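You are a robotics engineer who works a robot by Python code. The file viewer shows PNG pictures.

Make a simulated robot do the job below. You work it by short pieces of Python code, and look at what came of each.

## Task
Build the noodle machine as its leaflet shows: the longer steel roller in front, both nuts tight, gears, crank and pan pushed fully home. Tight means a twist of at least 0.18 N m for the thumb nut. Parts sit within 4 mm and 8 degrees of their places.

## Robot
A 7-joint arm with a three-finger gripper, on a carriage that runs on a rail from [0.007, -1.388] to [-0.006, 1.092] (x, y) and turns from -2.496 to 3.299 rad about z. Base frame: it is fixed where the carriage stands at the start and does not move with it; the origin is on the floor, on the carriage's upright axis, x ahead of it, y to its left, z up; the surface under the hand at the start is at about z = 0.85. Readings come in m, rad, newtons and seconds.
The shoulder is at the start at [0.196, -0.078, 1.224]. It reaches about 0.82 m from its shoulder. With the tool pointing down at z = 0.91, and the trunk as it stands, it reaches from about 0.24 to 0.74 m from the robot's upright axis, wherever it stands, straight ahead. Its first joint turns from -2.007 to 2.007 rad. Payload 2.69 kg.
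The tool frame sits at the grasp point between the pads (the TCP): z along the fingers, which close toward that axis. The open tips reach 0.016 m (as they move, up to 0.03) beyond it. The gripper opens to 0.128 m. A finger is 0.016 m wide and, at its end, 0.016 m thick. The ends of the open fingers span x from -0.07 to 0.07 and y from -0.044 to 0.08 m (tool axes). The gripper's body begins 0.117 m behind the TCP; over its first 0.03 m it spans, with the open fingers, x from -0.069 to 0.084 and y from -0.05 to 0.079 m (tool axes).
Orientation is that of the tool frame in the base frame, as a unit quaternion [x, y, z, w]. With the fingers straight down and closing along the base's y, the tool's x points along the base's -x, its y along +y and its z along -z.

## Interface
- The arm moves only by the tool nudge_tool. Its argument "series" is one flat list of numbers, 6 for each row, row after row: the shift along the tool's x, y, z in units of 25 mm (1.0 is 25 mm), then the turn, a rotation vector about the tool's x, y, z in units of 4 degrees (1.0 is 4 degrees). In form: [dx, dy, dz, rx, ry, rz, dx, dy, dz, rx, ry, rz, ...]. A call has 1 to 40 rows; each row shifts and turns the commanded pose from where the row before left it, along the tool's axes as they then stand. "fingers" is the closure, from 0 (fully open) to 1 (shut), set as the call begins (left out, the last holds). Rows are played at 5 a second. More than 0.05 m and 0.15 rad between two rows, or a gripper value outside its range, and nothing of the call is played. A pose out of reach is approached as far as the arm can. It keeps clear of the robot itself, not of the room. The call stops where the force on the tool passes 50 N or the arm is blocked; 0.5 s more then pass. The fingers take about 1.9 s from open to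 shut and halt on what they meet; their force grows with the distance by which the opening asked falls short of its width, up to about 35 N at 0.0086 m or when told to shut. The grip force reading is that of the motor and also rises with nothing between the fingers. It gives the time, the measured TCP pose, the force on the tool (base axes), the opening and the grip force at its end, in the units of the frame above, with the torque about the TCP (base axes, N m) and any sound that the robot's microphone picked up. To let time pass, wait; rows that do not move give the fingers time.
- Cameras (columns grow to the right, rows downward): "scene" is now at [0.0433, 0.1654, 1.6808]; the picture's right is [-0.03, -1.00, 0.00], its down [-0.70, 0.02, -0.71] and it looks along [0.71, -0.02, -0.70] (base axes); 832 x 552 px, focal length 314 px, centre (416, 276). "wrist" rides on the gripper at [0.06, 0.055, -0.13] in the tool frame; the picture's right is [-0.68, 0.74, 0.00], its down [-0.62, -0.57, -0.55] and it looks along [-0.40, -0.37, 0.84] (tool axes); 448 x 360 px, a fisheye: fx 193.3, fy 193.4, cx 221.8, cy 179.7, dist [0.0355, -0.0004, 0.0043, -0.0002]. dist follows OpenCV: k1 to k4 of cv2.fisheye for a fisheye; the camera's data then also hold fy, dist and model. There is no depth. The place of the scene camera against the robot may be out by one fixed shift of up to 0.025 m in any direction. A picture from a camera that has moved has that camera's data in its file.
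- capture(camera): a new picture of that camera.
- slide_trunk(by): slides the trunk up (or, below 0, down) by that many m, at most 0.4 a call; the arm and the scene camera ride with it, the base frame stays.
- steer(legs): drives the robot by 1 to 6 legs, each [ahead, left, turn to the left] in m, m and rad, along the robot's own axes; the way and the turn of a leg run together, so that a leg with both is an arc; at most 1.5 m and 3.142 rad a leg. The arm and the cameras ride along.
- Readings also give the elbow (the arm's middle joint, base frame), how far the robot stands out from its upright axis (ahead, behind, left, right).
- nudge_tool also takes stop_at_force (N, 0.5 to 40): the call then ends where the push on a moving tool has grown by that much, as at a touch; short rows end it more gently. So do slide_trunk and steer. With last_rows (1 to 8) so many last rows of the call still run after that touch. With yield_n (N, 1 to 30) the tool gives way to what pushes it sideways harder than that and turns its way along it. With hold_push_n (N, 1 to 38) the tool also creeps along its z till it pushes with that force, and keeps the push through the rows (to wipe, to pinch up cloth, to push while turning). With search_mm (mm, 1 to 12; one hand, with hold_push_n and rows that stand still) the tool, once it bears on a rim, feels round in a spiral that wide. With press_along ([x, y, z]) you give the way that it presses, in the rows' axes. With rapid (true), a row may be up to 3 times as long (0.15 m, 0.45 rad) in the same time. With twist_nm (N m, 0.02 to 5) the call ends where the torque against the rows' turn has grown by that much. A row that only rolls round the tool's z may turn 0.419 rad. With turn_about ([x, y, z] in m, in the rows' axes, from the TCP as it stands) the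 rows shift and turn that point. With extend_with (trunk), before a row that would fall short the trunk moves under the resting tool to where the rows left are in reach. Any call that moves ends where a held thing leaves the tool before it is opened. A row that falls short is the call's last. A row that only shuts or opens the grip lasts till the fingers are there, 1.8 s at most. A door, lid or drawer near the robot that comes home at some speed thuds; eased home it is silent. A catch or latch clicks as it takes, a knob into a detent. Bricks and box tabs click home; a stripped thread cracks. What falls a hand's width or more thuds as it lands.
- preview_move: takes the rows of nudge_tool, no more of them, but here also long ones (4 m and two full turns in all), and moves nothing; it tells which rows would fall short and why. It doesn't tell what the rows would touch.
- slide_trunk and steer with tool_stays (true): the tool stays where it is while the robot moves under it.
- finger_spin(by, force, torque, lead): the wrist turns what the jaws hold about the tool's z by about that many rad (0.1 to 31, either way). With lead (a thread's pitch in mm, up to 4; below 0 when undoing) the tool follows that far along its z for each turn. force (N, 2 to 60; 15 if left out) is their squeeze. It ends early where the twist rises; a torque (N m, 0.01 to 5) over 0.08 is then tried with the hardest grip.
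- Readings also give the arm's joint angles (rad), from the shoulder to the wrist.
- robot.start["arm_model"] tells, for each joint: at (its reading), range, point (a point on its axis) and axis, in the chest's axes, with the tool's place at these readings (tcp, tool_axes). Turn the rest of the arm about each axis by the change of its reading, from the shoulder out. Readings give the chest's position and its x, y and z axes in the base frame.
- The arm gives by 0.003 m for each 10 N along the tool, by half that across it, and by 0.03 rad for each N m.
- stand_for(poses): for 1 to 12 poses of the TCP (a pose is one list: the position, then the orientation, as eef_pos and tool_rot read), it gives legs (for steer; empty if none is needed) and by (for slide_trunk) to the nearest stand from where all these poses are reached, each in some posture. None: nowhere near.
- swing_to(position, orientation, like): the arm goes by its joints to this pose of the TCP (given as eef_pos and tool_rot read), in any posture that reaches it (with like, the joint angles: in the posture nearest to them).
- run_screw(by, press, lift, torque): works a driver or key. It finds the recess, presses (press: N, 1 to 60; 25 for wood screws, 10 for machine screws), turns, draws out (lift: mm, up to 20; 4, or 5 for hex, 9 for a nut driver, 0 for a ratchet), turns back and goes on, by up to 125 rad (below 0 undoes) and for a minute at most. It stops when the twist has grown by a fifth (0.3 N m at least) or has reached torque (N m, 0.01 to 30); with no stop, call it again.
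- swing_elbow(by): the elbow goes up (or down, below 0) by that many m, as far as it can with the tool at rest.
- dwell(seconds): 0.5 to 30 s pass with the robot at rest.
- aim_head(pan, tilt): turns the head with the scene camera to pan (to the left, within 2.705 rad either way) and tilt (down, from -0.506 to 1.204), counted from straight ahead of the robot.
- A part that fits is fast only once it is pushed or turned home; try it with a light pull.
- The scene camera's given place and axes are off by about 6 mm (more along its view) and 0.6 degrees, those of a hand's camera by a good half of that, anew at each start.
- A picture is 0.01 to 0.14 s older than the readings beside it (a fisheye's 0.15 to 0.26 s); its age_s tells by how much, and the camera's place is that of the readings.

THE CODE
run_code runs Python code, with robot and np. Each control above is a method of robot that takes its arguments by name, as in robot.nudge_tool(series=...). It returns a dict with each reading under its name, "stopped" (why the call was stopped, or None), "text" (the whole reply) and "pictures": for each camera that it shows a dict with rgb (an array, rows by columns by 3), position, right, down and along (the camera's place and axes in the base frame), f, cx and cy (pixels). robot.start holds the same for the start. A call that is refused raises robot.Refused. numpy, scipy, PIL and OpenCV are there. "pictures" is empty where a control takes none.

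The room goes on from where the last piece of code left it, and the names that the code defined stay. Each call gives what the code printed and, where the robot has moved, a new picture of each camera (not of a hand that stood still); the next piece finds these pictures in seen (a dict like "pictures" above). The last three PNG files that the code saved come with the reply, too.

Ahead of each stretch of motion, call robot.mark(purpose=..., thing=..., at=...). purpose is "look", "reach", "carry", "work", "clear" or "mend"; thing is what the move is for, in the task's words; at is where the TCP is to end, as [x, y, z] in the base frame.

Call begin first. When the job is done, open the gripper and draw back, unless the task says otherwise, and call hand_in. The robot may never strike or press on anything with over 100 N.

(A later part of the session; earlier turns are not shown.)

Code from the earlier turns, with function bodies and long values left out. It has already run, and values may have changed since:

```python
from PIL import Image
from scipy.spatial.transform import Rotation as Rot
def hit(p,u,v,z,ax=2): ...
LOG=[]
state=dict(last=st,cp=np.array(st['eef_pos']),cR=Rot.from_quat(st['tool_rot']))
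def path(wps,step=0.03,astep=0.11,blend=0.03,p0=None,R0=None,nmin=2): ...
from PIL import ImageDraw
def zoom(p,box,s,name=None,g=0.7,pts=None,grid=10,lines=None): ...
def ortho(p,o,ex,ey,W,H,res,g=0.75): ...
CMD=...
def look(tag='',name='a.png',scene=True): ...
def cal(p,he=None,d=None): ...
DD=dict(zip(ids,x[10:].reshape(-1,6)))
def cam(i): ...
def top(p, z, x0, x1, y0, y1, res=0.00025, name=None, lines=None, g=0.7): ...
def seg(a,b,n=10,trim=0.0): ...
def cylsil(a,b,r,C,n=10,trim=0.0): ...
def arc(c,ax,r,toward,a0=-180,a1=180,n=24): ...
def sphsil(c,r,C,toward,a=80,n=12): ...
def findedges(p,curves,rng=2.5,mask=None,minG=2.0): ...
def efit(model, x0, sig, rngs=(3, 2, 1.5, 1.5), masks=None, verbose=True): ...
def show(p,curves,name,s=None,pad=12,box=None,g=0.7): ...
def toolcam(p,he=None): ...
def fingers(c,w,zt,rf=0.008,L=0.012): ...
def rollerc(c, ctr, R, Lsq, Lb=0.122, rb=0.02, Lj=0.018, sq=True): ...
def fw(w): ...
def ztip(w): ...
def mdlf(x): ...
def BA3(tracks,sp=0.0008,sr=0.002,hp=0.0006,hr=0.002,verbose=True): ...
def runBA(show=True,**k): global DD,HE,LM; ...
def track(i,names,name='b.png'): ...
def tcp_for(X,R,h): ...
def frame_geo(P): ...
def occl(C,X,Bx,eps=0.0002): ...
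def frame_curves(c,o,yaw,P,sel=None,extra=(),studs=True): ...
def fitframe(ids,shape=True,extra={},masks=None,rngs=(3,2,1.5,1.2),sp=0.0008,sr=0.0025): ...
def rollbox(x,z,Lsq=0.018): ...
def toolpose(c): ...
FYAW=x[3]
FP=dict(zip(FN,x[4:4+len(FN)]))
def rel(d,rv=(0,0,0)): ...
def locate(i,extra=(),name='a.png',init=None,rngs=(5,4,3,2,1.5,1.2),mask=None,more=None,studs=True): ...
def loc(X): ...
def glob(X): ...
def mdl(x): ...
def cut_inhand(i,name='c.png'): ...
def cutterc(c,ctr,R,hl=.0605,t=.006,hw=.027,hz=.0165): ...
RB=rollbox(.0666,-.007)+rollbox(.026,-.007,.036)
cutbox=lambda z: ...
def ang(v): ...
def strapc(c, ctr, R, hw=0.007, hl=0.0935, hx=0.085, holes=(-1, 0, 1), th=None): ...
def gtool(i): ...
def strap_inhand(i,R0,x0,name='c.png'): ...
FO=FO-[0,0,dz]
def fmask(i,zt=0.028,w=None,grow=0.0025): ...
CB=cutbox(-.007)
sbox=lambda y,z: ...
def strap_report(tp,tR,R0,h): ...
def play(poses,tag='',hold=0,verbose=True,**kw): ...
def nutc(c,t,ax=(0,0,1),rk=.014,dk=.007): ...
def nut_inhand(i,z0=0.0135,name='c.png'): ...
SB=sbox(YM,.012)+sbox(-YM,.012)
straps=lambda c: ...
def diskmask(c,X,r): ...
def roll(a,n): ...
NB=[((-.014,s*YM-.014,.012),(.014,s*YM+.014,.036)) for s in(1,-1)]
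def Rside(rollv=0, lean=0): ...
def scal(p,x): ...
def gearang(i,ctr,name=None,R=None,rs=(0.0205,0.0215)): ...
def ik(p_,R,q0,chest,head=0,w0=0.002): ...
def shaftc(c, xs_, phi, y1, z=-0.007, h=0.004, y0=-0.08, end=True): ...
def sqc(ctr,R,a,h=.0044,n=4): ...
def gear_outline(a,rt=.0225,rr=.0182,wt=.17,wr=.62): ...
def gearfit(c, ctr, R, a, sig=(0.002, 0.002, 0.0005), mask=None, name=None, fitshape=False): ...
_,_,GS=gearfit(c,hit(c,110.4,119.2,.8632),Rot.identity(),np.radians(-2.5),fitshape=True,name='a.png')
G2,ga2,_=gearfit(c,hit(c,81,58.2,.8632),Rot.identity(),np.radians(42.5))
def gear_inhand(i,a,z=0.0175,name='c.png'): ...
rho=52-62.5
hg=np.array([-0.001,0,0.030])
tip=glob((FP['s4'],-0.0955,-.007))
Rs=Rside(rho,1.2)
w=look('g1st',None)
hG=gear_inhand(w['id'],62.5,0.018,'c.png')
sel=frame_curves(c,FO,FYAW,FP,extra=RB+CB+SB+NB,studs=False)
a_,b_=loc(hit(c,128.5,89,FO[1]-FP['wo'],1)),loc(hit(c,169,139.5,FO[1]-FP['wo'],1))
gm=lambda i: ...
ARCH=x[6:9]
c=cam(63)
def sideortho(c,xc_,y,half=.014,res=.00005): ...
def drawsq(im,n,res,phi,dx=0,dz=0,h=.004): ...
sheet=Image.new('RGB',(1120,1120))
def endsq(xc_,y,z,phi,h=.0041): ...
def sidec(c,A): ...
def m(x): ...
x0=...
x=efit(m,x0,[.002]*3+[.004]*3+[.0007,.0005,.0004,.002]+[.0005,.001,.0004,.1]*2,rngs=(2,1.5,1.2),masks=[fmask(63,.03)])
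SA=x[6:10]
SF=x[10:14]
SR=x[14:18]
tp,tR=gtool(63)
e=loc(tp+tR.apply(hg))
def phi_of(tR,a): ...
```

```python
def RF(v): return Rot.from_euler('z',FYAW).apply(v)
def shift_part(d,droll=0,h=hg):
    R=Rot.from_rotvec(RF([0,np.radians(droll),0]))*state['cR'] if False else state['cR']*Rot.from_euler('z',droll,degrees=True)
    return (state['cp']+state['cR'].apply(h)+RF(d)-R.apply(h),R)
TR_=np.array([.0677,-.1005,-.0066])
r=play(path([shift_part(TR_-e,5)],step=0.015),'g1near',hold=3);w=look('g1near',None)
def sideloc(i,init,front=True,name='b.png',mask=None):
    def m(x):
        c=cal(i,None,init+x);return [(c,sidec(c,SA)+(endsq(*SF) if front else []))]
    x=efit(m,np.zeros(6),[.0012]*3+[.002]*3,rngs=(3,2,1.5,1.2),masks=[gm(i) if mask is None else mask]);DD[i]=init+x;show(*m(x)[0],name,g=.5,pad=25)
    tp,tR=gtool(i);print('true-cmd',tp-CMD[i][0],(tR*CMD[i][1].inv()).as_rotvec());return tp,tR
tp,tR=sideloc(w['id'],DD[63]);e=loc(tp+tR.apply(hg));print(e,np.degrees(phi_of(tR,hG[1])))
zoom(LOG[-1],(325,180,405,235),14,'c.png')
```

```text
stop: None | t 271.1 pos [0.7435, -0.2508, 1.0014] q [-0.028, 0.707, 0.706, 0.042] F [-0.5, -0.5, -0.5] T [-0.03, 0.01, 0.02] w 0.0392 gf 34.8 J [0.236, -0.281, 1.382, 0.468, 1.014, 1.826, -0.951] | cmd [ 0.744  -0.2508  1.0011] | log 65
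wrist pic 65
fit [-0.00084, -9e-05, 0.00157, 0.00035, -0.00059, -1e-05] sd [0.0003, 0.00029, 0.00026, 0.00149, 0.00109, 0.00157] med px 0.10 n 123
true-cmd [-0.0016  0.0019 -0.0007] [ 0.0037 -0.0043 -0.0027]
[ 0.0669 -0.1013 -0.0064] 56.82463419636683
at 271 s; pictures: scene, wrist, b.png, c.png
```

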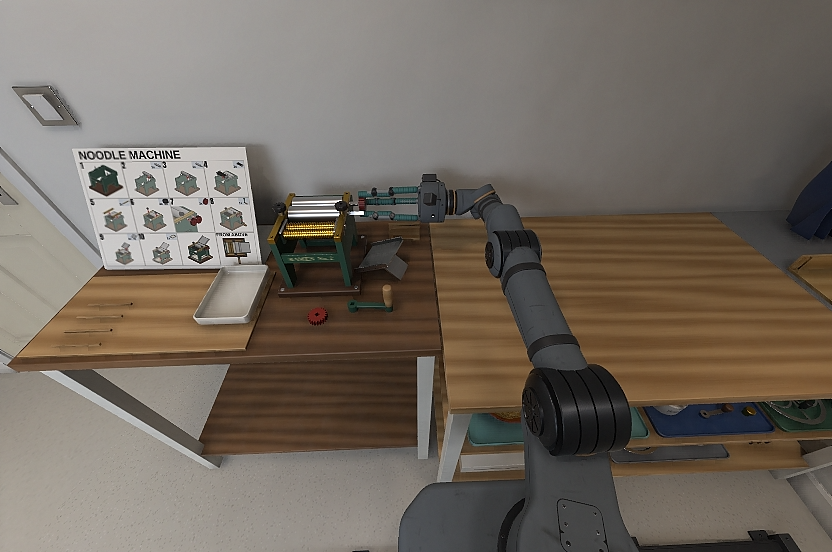

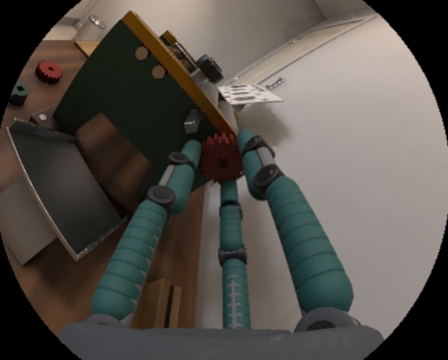

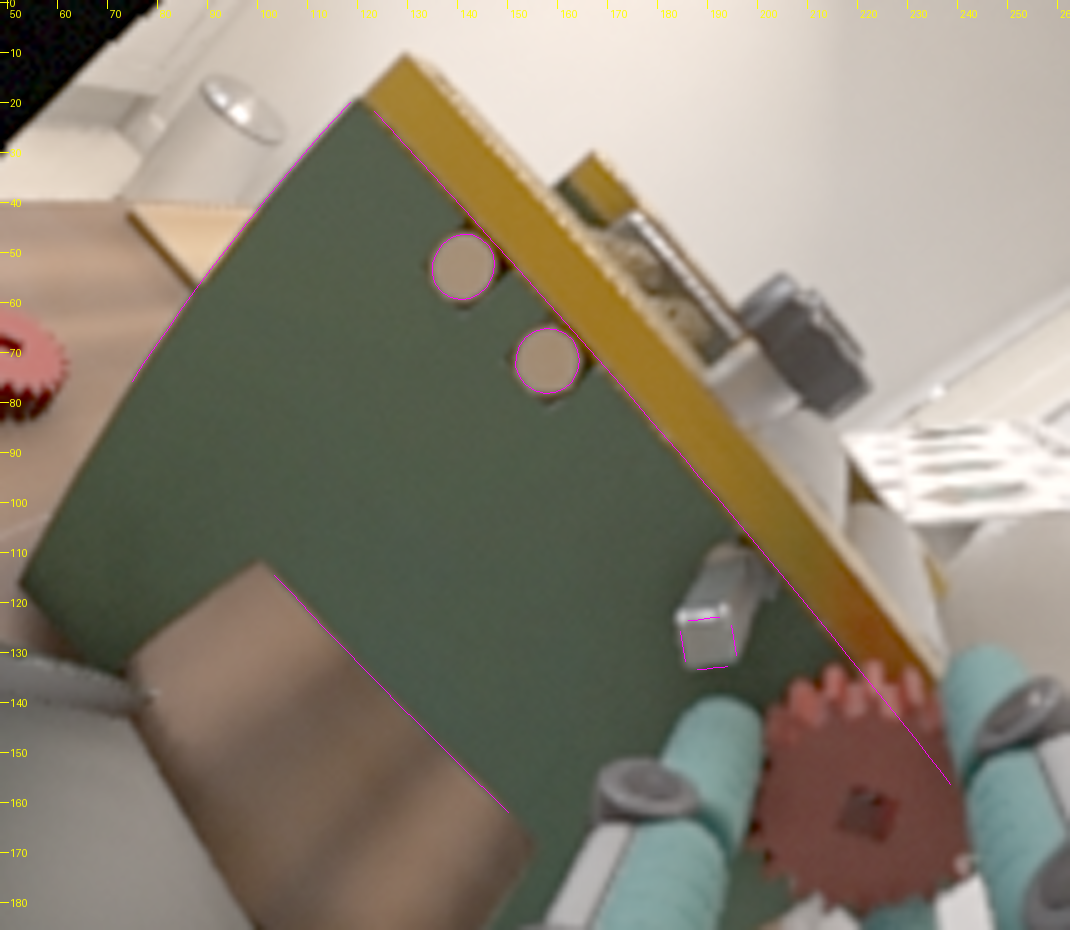

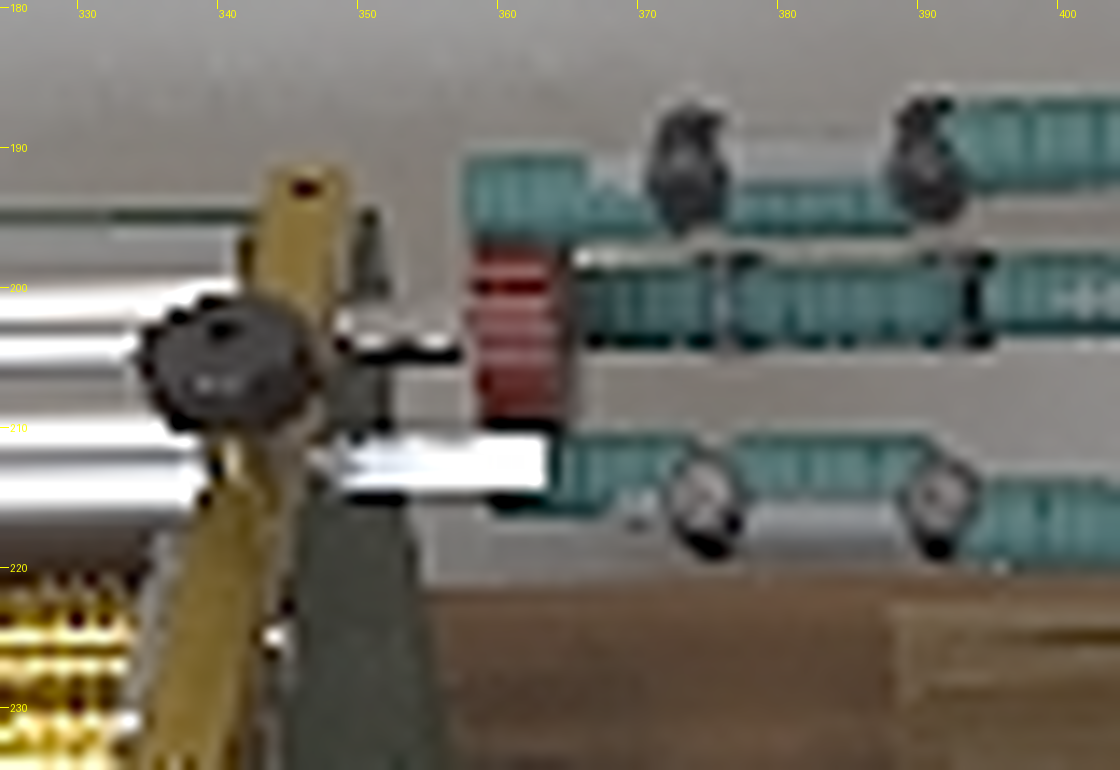

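```python
robot.mark(purpose='work',thing='first gear',at=(state['cp']+[0,0.022,0]).tolist())
y_start=state['last']['eef_pos'][1]
r=play(path([shift_part((.0006,.002,-.0002)),shift_part((.0006,.024,-.0002))],step=0.003,blend=.001),'g1in',stop_at_force=6);print('advanced',r['eef_pos'][1]-y_start);print([l for l in r['text'].split('\n') if 'sound' in l or 'heard' in l])
r=play([],hold=2)
w=look('g1in',None,False);tp,tR=sideloc(w['id'],DD[65]);hG2=gear_inhand(w['id'],62.5,0.018);print(loc(tp+tR.apply(hG2[0]+[0,0,.012])))
```

```text
stop: None | t 273.6 pos [0.7449, -0.2278, 0.9995] q [-0.028, 0.707, 0.705, 0.042] F [-0.8, -0.8, -2.5] T [-0.08, 0.02, 0.06] w 0.0392 gf 34.3 J [0.18, -0.253, 1.391, 0.45, 1.037, 1.789, -0.925] | cmd [ 0.7445 -0.2268  1.0009] | log 67
advanced 0.02300000000000002
[]
stop: None | t 274.0 pos [0.7449, -0.2278, 0.9995] q [-0.028, 0.707, 0.705, 0.042] F [-0.6, -2.2, -2.4] T [-0.05, -0.02, 0.05] w 0.0392 gf 34.1 J [0.18, -0.253, 1.391, 0.45, 1.037, 1.789, -0.925] | cmd [ 0.7445 -0.2268  1.0009] | log 67
wrist pic 67
fit [-0.00029, 0.00054, -0.00218, -0.00132, -0.00193, 0.0003] sd [0.00025, 0.00025, 0.00021, 0.0014, 0.00105, 0.00149] med px 0.09 n 113
true-cmd [-0.0009  0.0016 -0.0016] [ 0.0002 -0.0045 -0.0012]
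gear [-0.0034 -0.0019  0.0174] angle 59.8 [0.0225 0.0186 0.278  0.6384] rms 0.69
[ 0.0708 -0.0783 -0.0093]
at 274 s; pictures: scene, wrist, b.png, c.png
```

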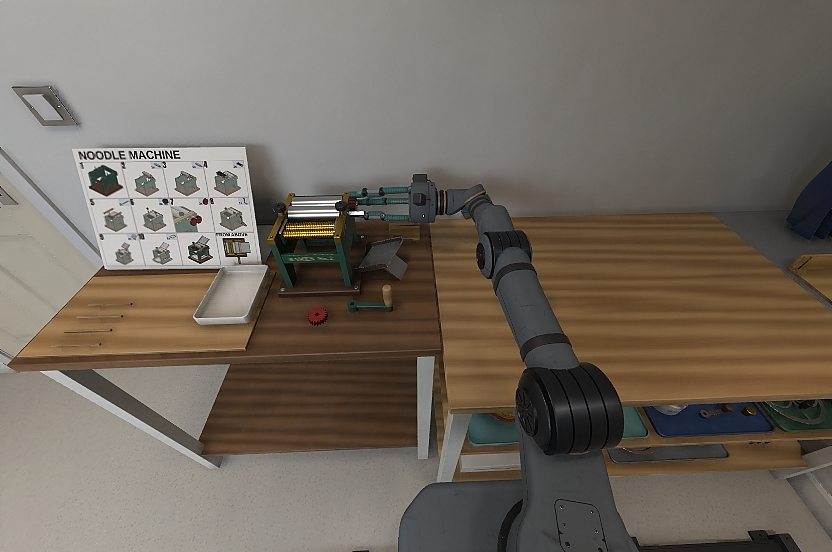

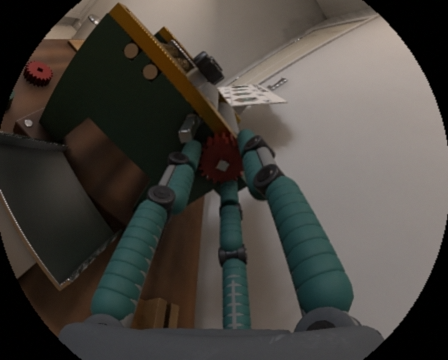

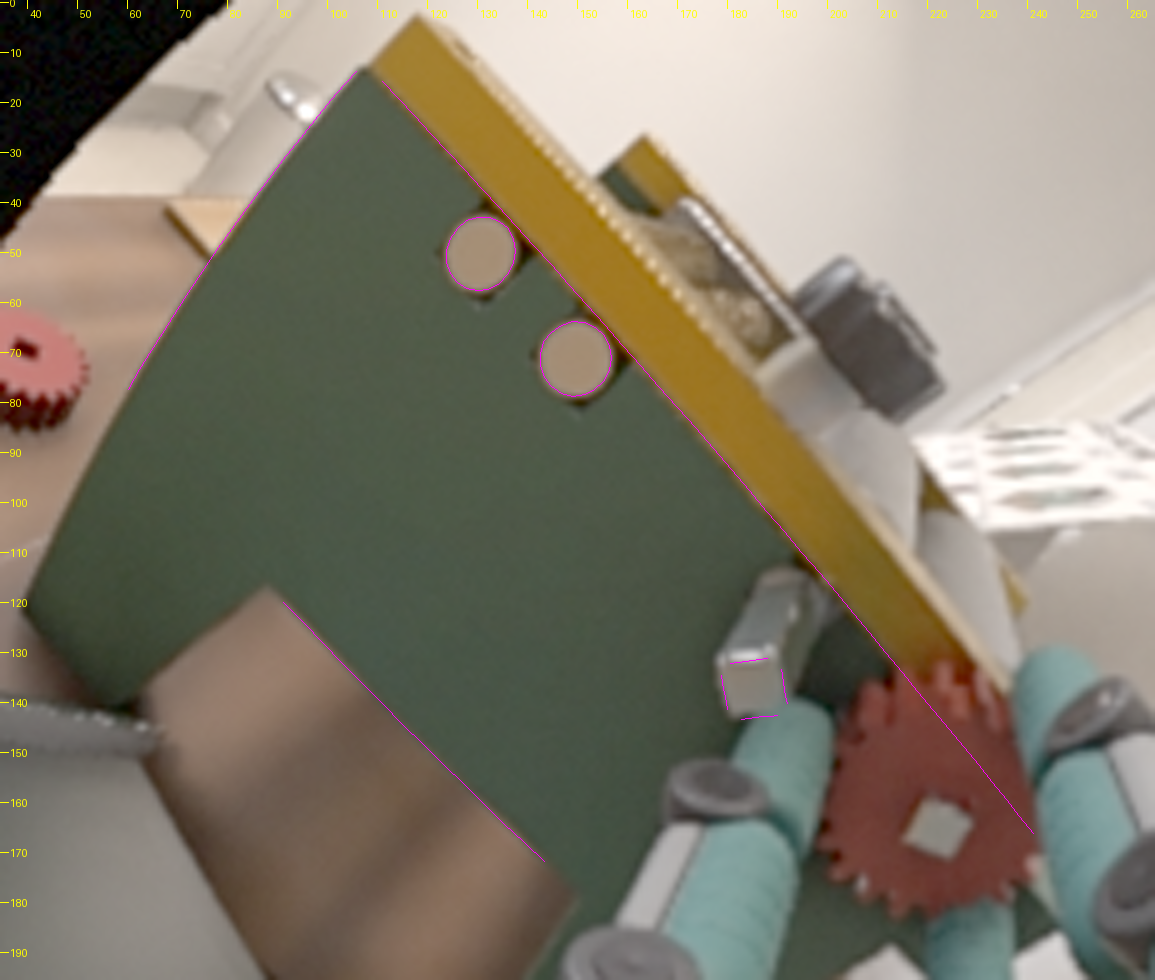

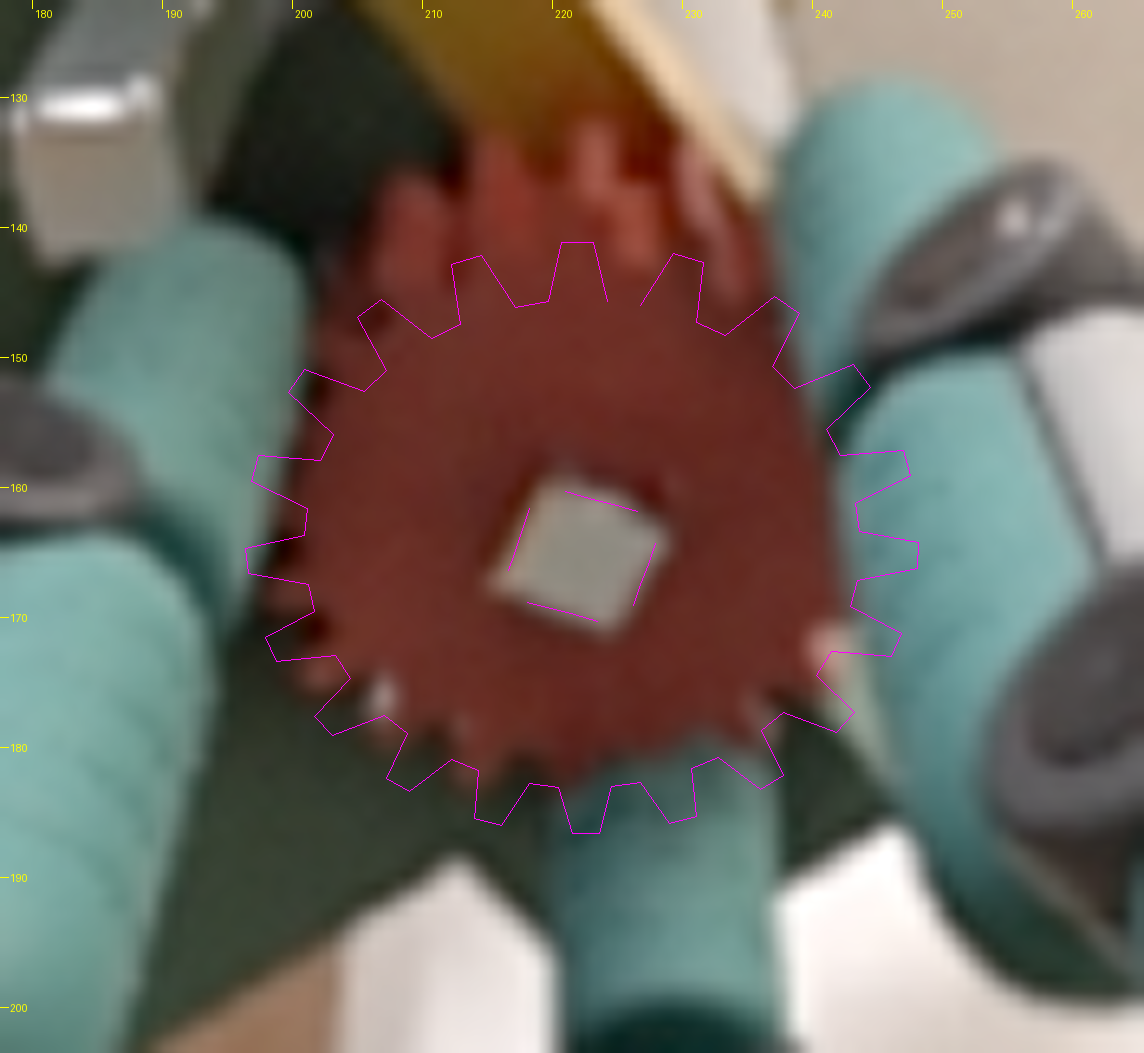

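```python
def extra_lines(r): 
    std=('time','eef_pos','tool_rot','ft_force','torque','gripper_width','finger_force','joint angles','elbow','joints allow','trunk travel','robot x','stands out','chest','head pan')
    print('   +',[l for l in r['text'].split('\n') if not l.startswith(std)])
P=[shift_part((0,0,0),-52.5*k/6) for k in range(1,7)]
r=play(P,'g1roll',twist_nm=0.5);extra_lines(r)
r=play([shift_part((0,.0015*k,0)) for k in range(1,8)],'g1push',stop_at_force=16);extra_lines(r)
r=play([],hold=2);extra_lines(r)
w=look('g1home',None);tp,tR=sideloc(w['id'],DD[67]);print(loc(tp+tR.apply(hg)));zoom(w,(180,115,265,200),13,'c.png',g=.5);zoom(LOG[-1],(325,180,405,235),14,'a.png')
```

```text
stop: None | t 275.6 pos [0.7449, -0.2279, 0.9992] q [-0.34, 0.619, 0.616, 0.348] F [-1.6, -2.1, -0.6] T [0.04, -0.01, 0.07] w 0.0392 gf 34.0 J [0.18, -0.253, 1.47, 0.271, 1.026, 1.796, -1.745] | cmd [ 0.745  -0.2268  1.0002] | log 68
   + []
stop: None | t 277.3 pos [0.7452, -0.2283, 0.9997] q [-0.338, 0.621, 0.615, 0.349] F [-5.2, -15.7, -2.6] T [-0.06, 0.04, 0.25] w 0.0392 gf 34.4 J [0.168, -0.241, 1.468, 0.272, 1.025, 1.791, -1.742] | cmd [ 0.7449 -0.2163  1.0002] | log 68
   + []
stop: None | t 277.7 pos [0.7452, -0.2283, 0.9997] q [-0.338, 0.622, 0.614, 0.349] F [-4.7, -15.3, -2.9] T [-0.09, 0.02, 0.22] w 0.0392 gf 34.7 J [0.169, -0.241, 1.468, 0.272, 1.025, 1.791, -1.742] | cmd [ 0.7449 -0.2163  1.0002] | log 68
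   + ['mean force: [-5.73, -15.09, -2.87]']
wrist pic 68
fit [0.00011, 0.00085, -0.0002, -0.00073, -0.00102, -1e-05] sd [0.00027, 0.00017, 0.00026, 0.00161, 0.00122, 0.00174] med px 0.15 n 91
true-cmd [ 0.0004 -0.009  -0.001 ] [ 0.0014 -0.0058  0.0038]
[ 0.0692 -0.0777 -0.007 ]
at 278 s; pictures: scene, wrist, b.png, c.png, a.png
```

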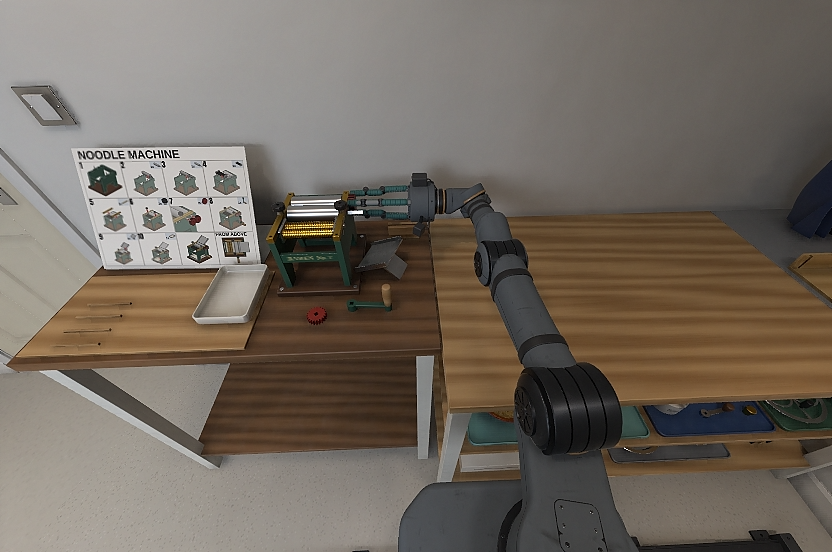

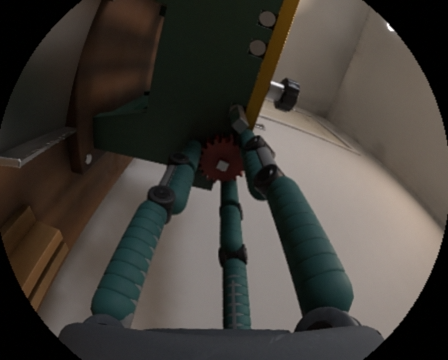

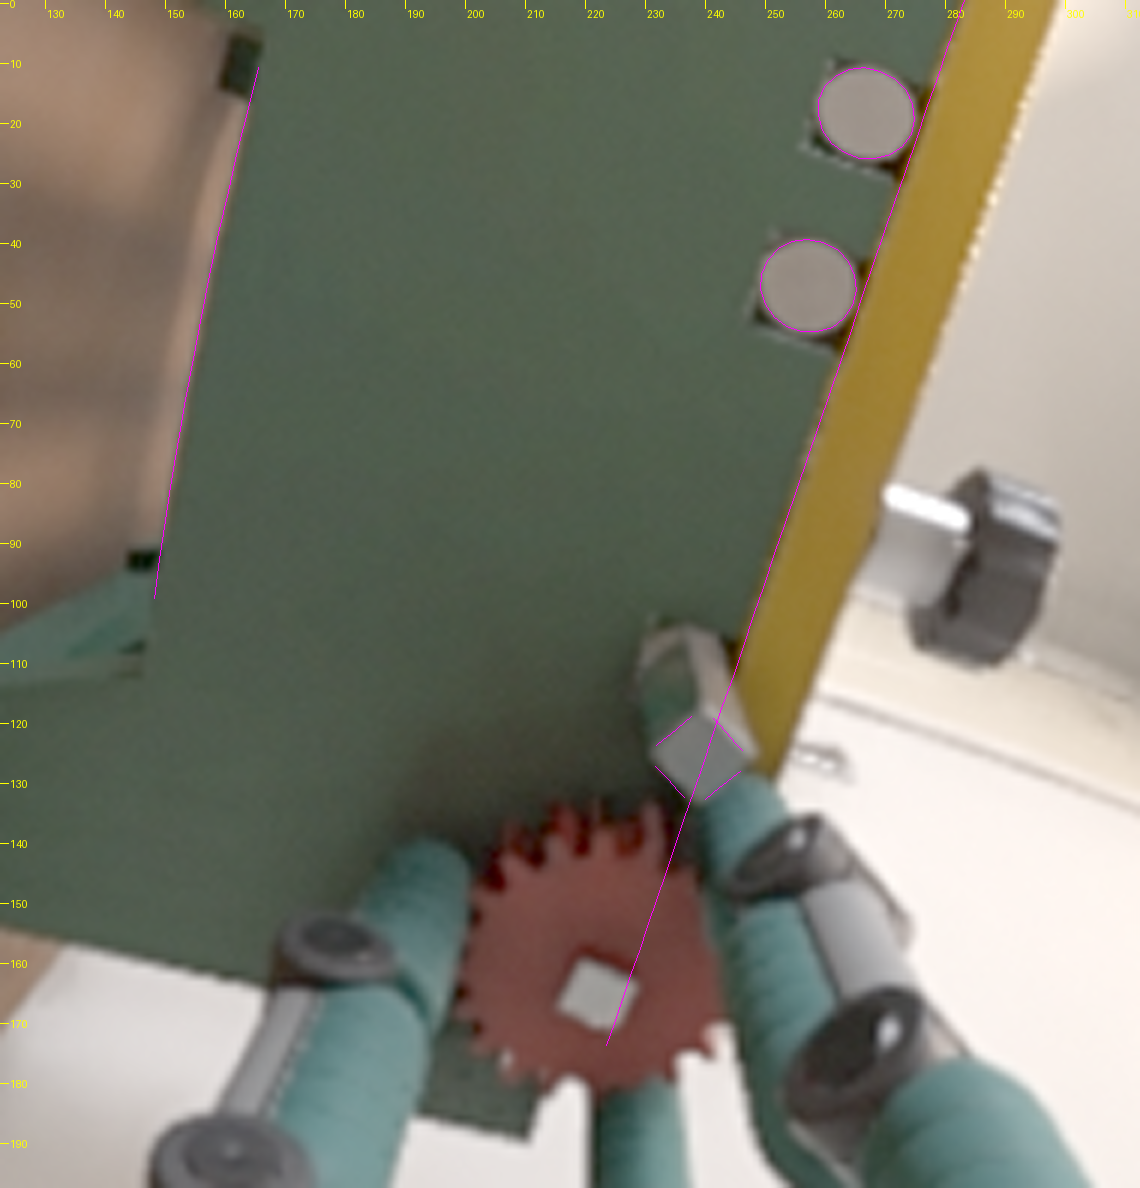

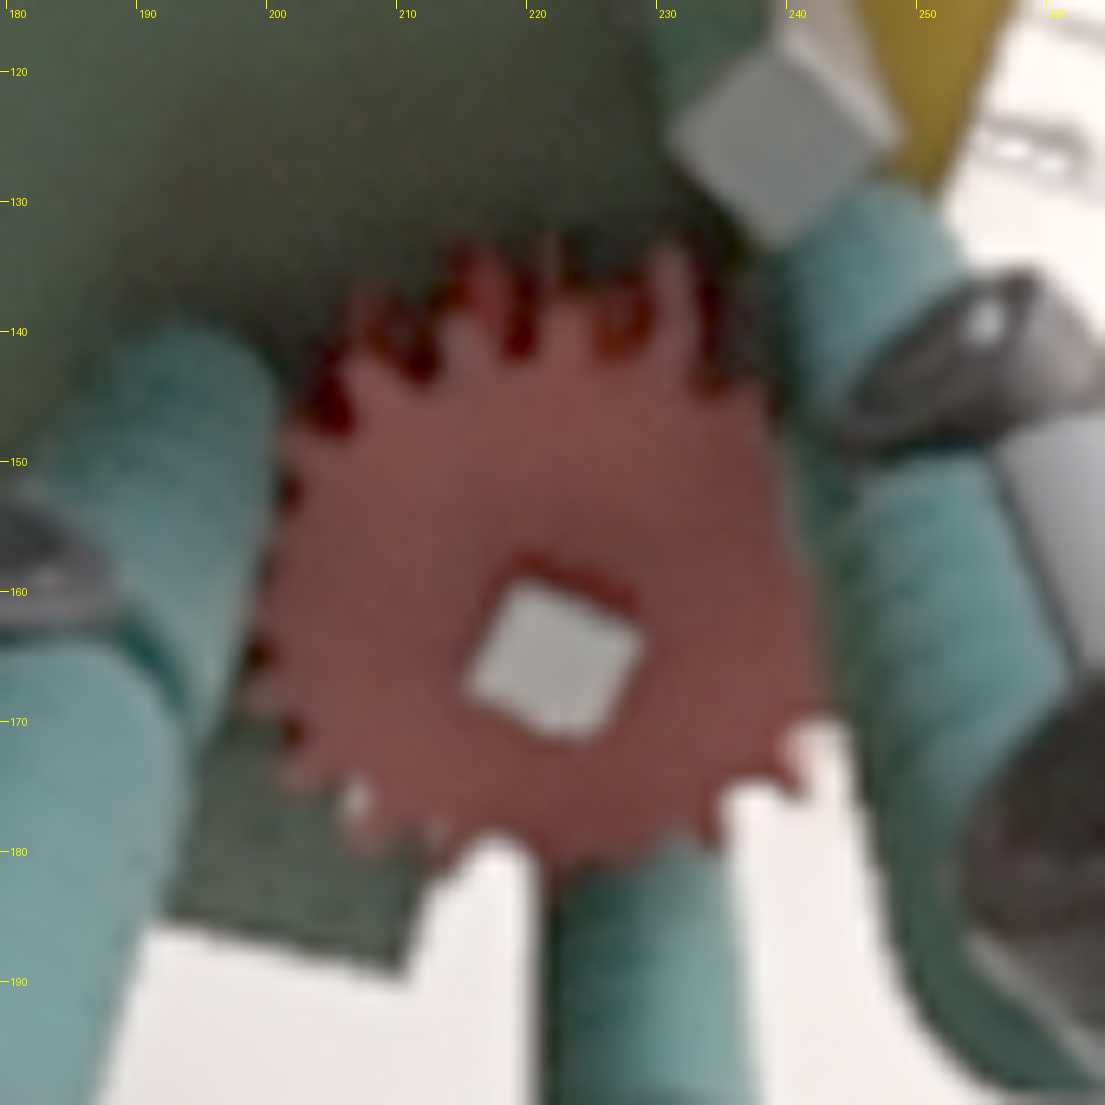

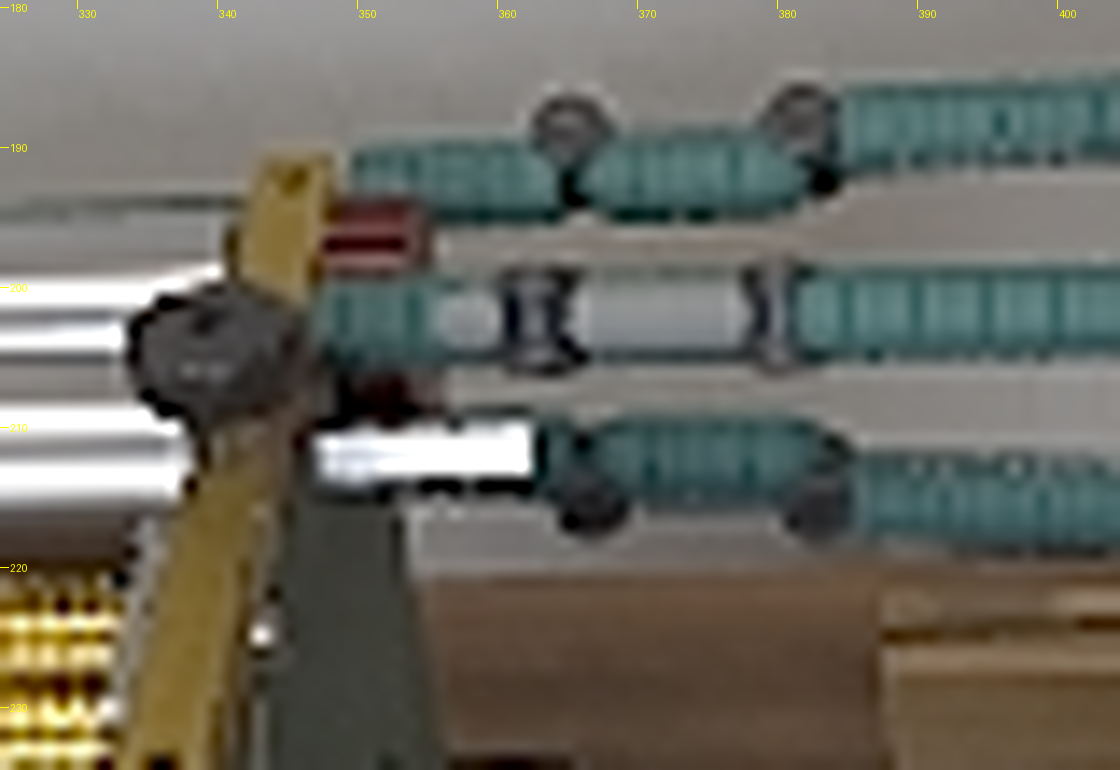

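```python
r=play([shift_part((0,-.005,0)),shift_part((-.0005,-.0105,0))],hold=1);extra_lines(r)
r=play([shift_part((0,-.002*k,0)) for k in range(1,5)],'g1pull',stop_at_force=5);extra_lines(r)
r=play([],hold=3);extra_lines(r)
w=look('g1pull',None);tp,tR=sideloc(w['id'],DD[68]);print(loc(tp+tR.apply(hg)));zoom(w,(180,115,265,200),13,'c.png',g=.5);zoom(LOG[-1],(325,180,405,235),14,'a.png')
```

```text
stop: None | t 278.4 pos [0.7447, -0.2283, 0.9997] q [-0.339, 0.621, 0.615, 0.349] F [0.3, -2.6, -1.0] T [-0.05, 0.01, 0.01] w 0.0392 gf 34.3 J [0.201, -0.279, 1.466, 0.274, 1.031, 1.782, -1.74] | cmd [ 0.7445 -0.2268  1.0002] | log 70
   + []
stop: None | t 279.6 pos [0.7444, -0.2354, 0.9986] q [-0.338, 0.621, 0.616, 0.347] F [-0.7, -0.8, -1.0] T [0.0, 0.01, 0.03] w 0.0392 gf 34.0 J [0.216, -0.284, 1.466, 0.272, 1.025, 1.798, -1.742] | cmd [ 0.7445 -0.2348  1.0002] | log 70
   + []
stop: None | t 280.2 pos [0.7443, -0.235, 0.9986] q [-0.338, 0.621, 0.616, 0.347] F [-0.6, -1.4, -0.4] T [0.0, 0.03, 0.02] w 0.0392 gf 34.5 J [0.216, -0.284, 1.466, 0.272, 1.025, 1.796, -1.742] | cmd [ 0.7445 -0.2348  1.0002] | log 70
   + ['mean force: [0.35, -0.22, 0.1]']
wrist pic 70
fit [0.00033, -0.00059, 0.00155, 1e-05, 8e-05, 0.00016] sd [0.00029, 0.0002, 0.00027, 0.00163, 0.00124, 0.00178] med px 0.15 n 93
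true-cmd [ 0.      0.0019 -0.001 ] [ 0.0007 -0.0053  0.0043]
[ 0.0684 -0.0852 -0.007 ]
at 280 s; pictures: scene, wrist, b.png, c.png, a.png
```

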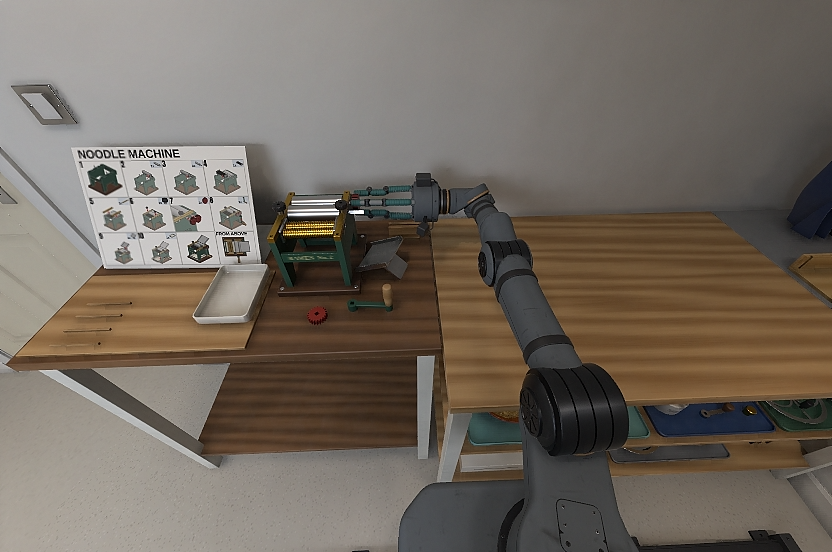

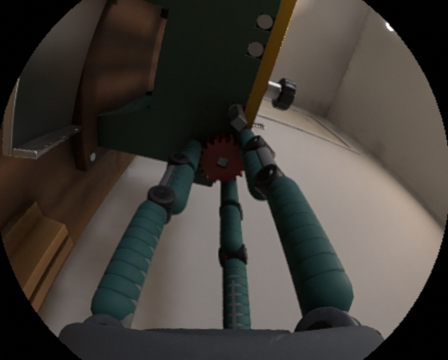

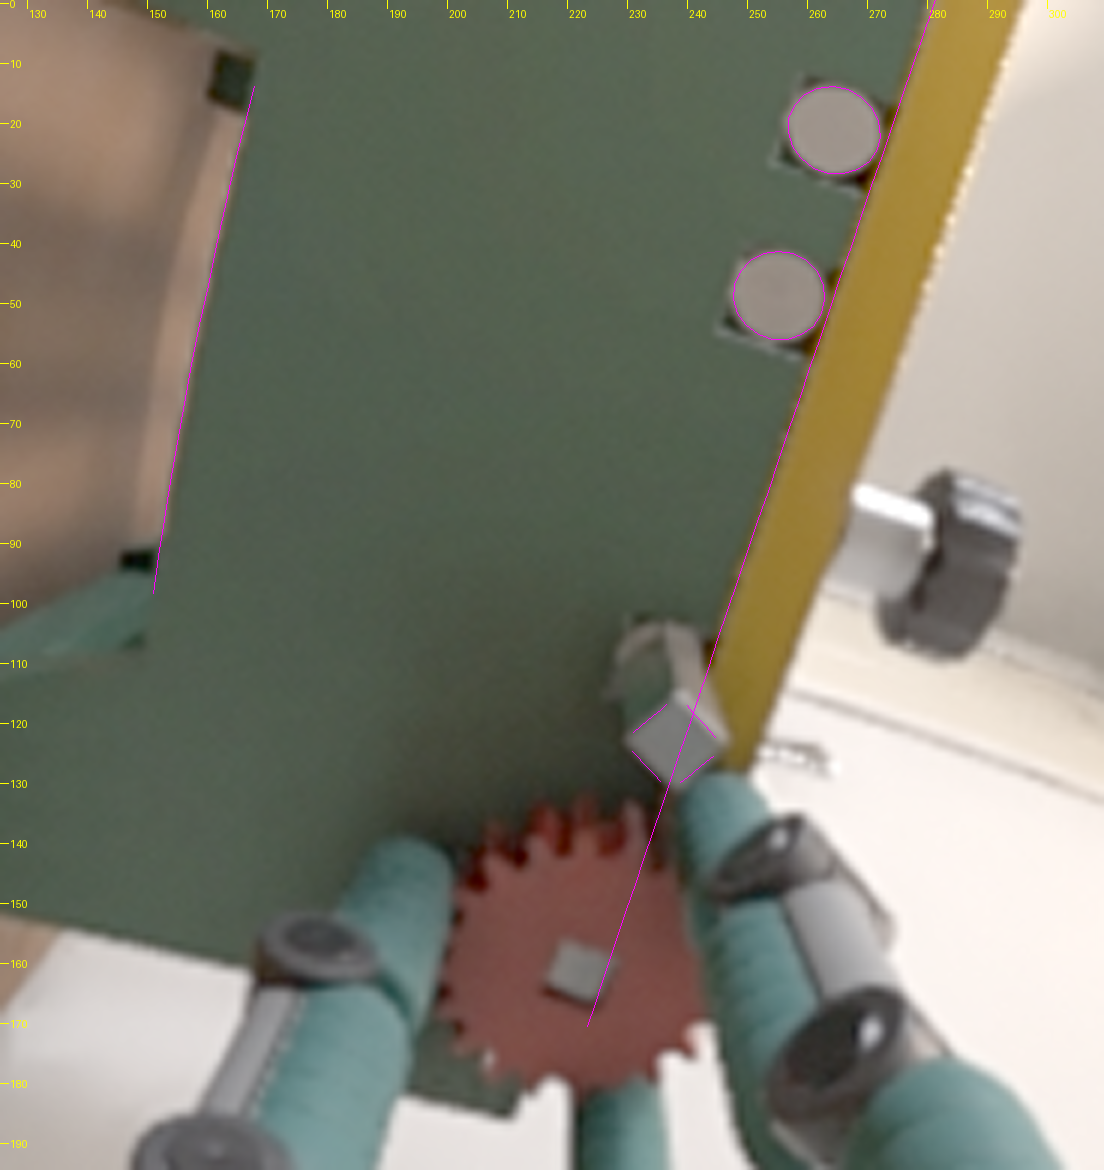

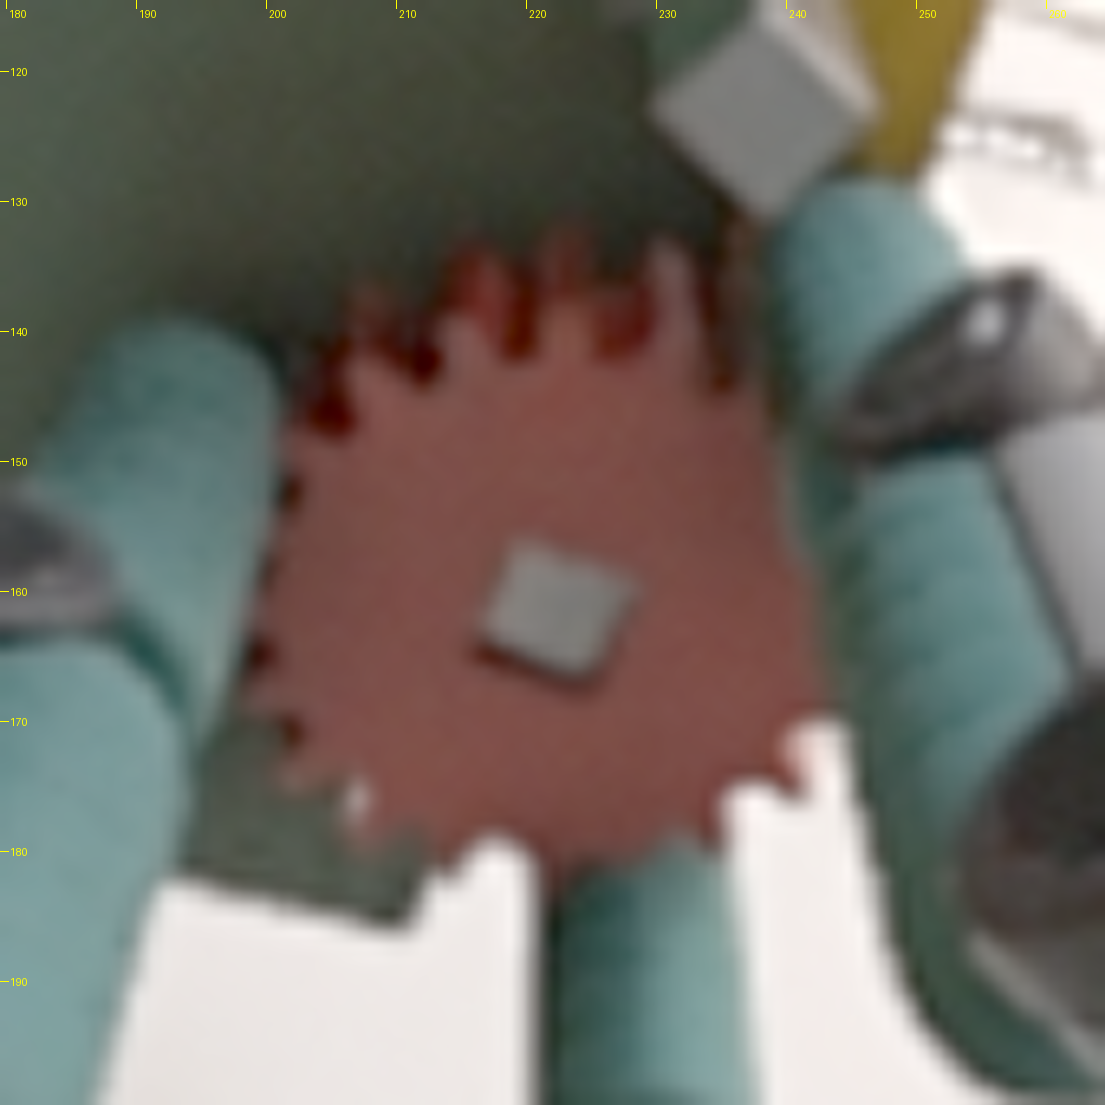

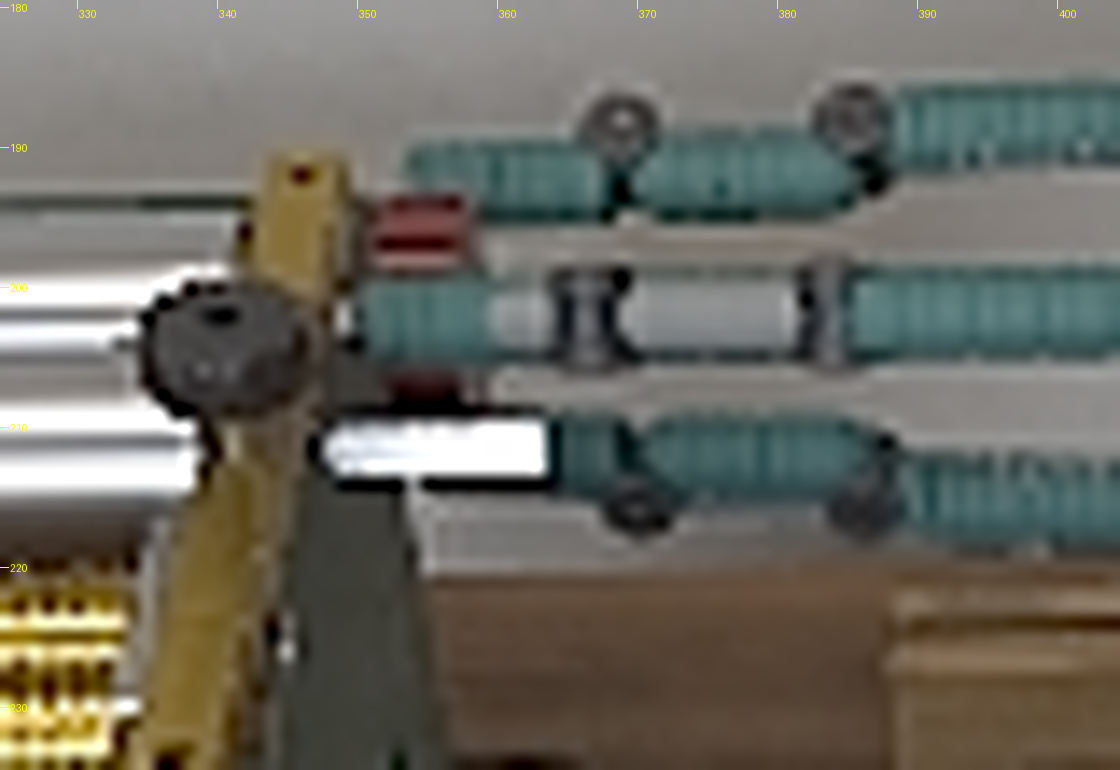

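```python
sheet=Image.new('RGB',(1400,1400))
for k,(i,uv) in enumerate([(51,(81,58.2)),(63,(77.5,50))]):
    c=cam(i);C_,a,_=gearfit(c,hit(c,*uv,.8625),Rot.identity(),ga2)
    o=gear_outline(a,*GS)
    sheet.paste(show(c,[C_+o],None,s=14,pad=7),(0,700*k));sheet.paste(show(c,[C_+o-[0,0,.014]],None,s=14,pad=7),(700,700*k))
sheet.save('a.png')
top(cam(12),.878,.51,.56,.26,.32,.00006,'b.png')
```

```text
gear [ 0.5043 -0.1278  0.8624] angle 41.9 [0.0225 0.0186 0.278  0.6384] rms 0.32
gear [ 0.5009 -0.1253  0.8633] angle 42.3 [0.0225 0.0186 0.278  0.6384] rms 0.47
at 280 s; pictures: a.png, b.png
```

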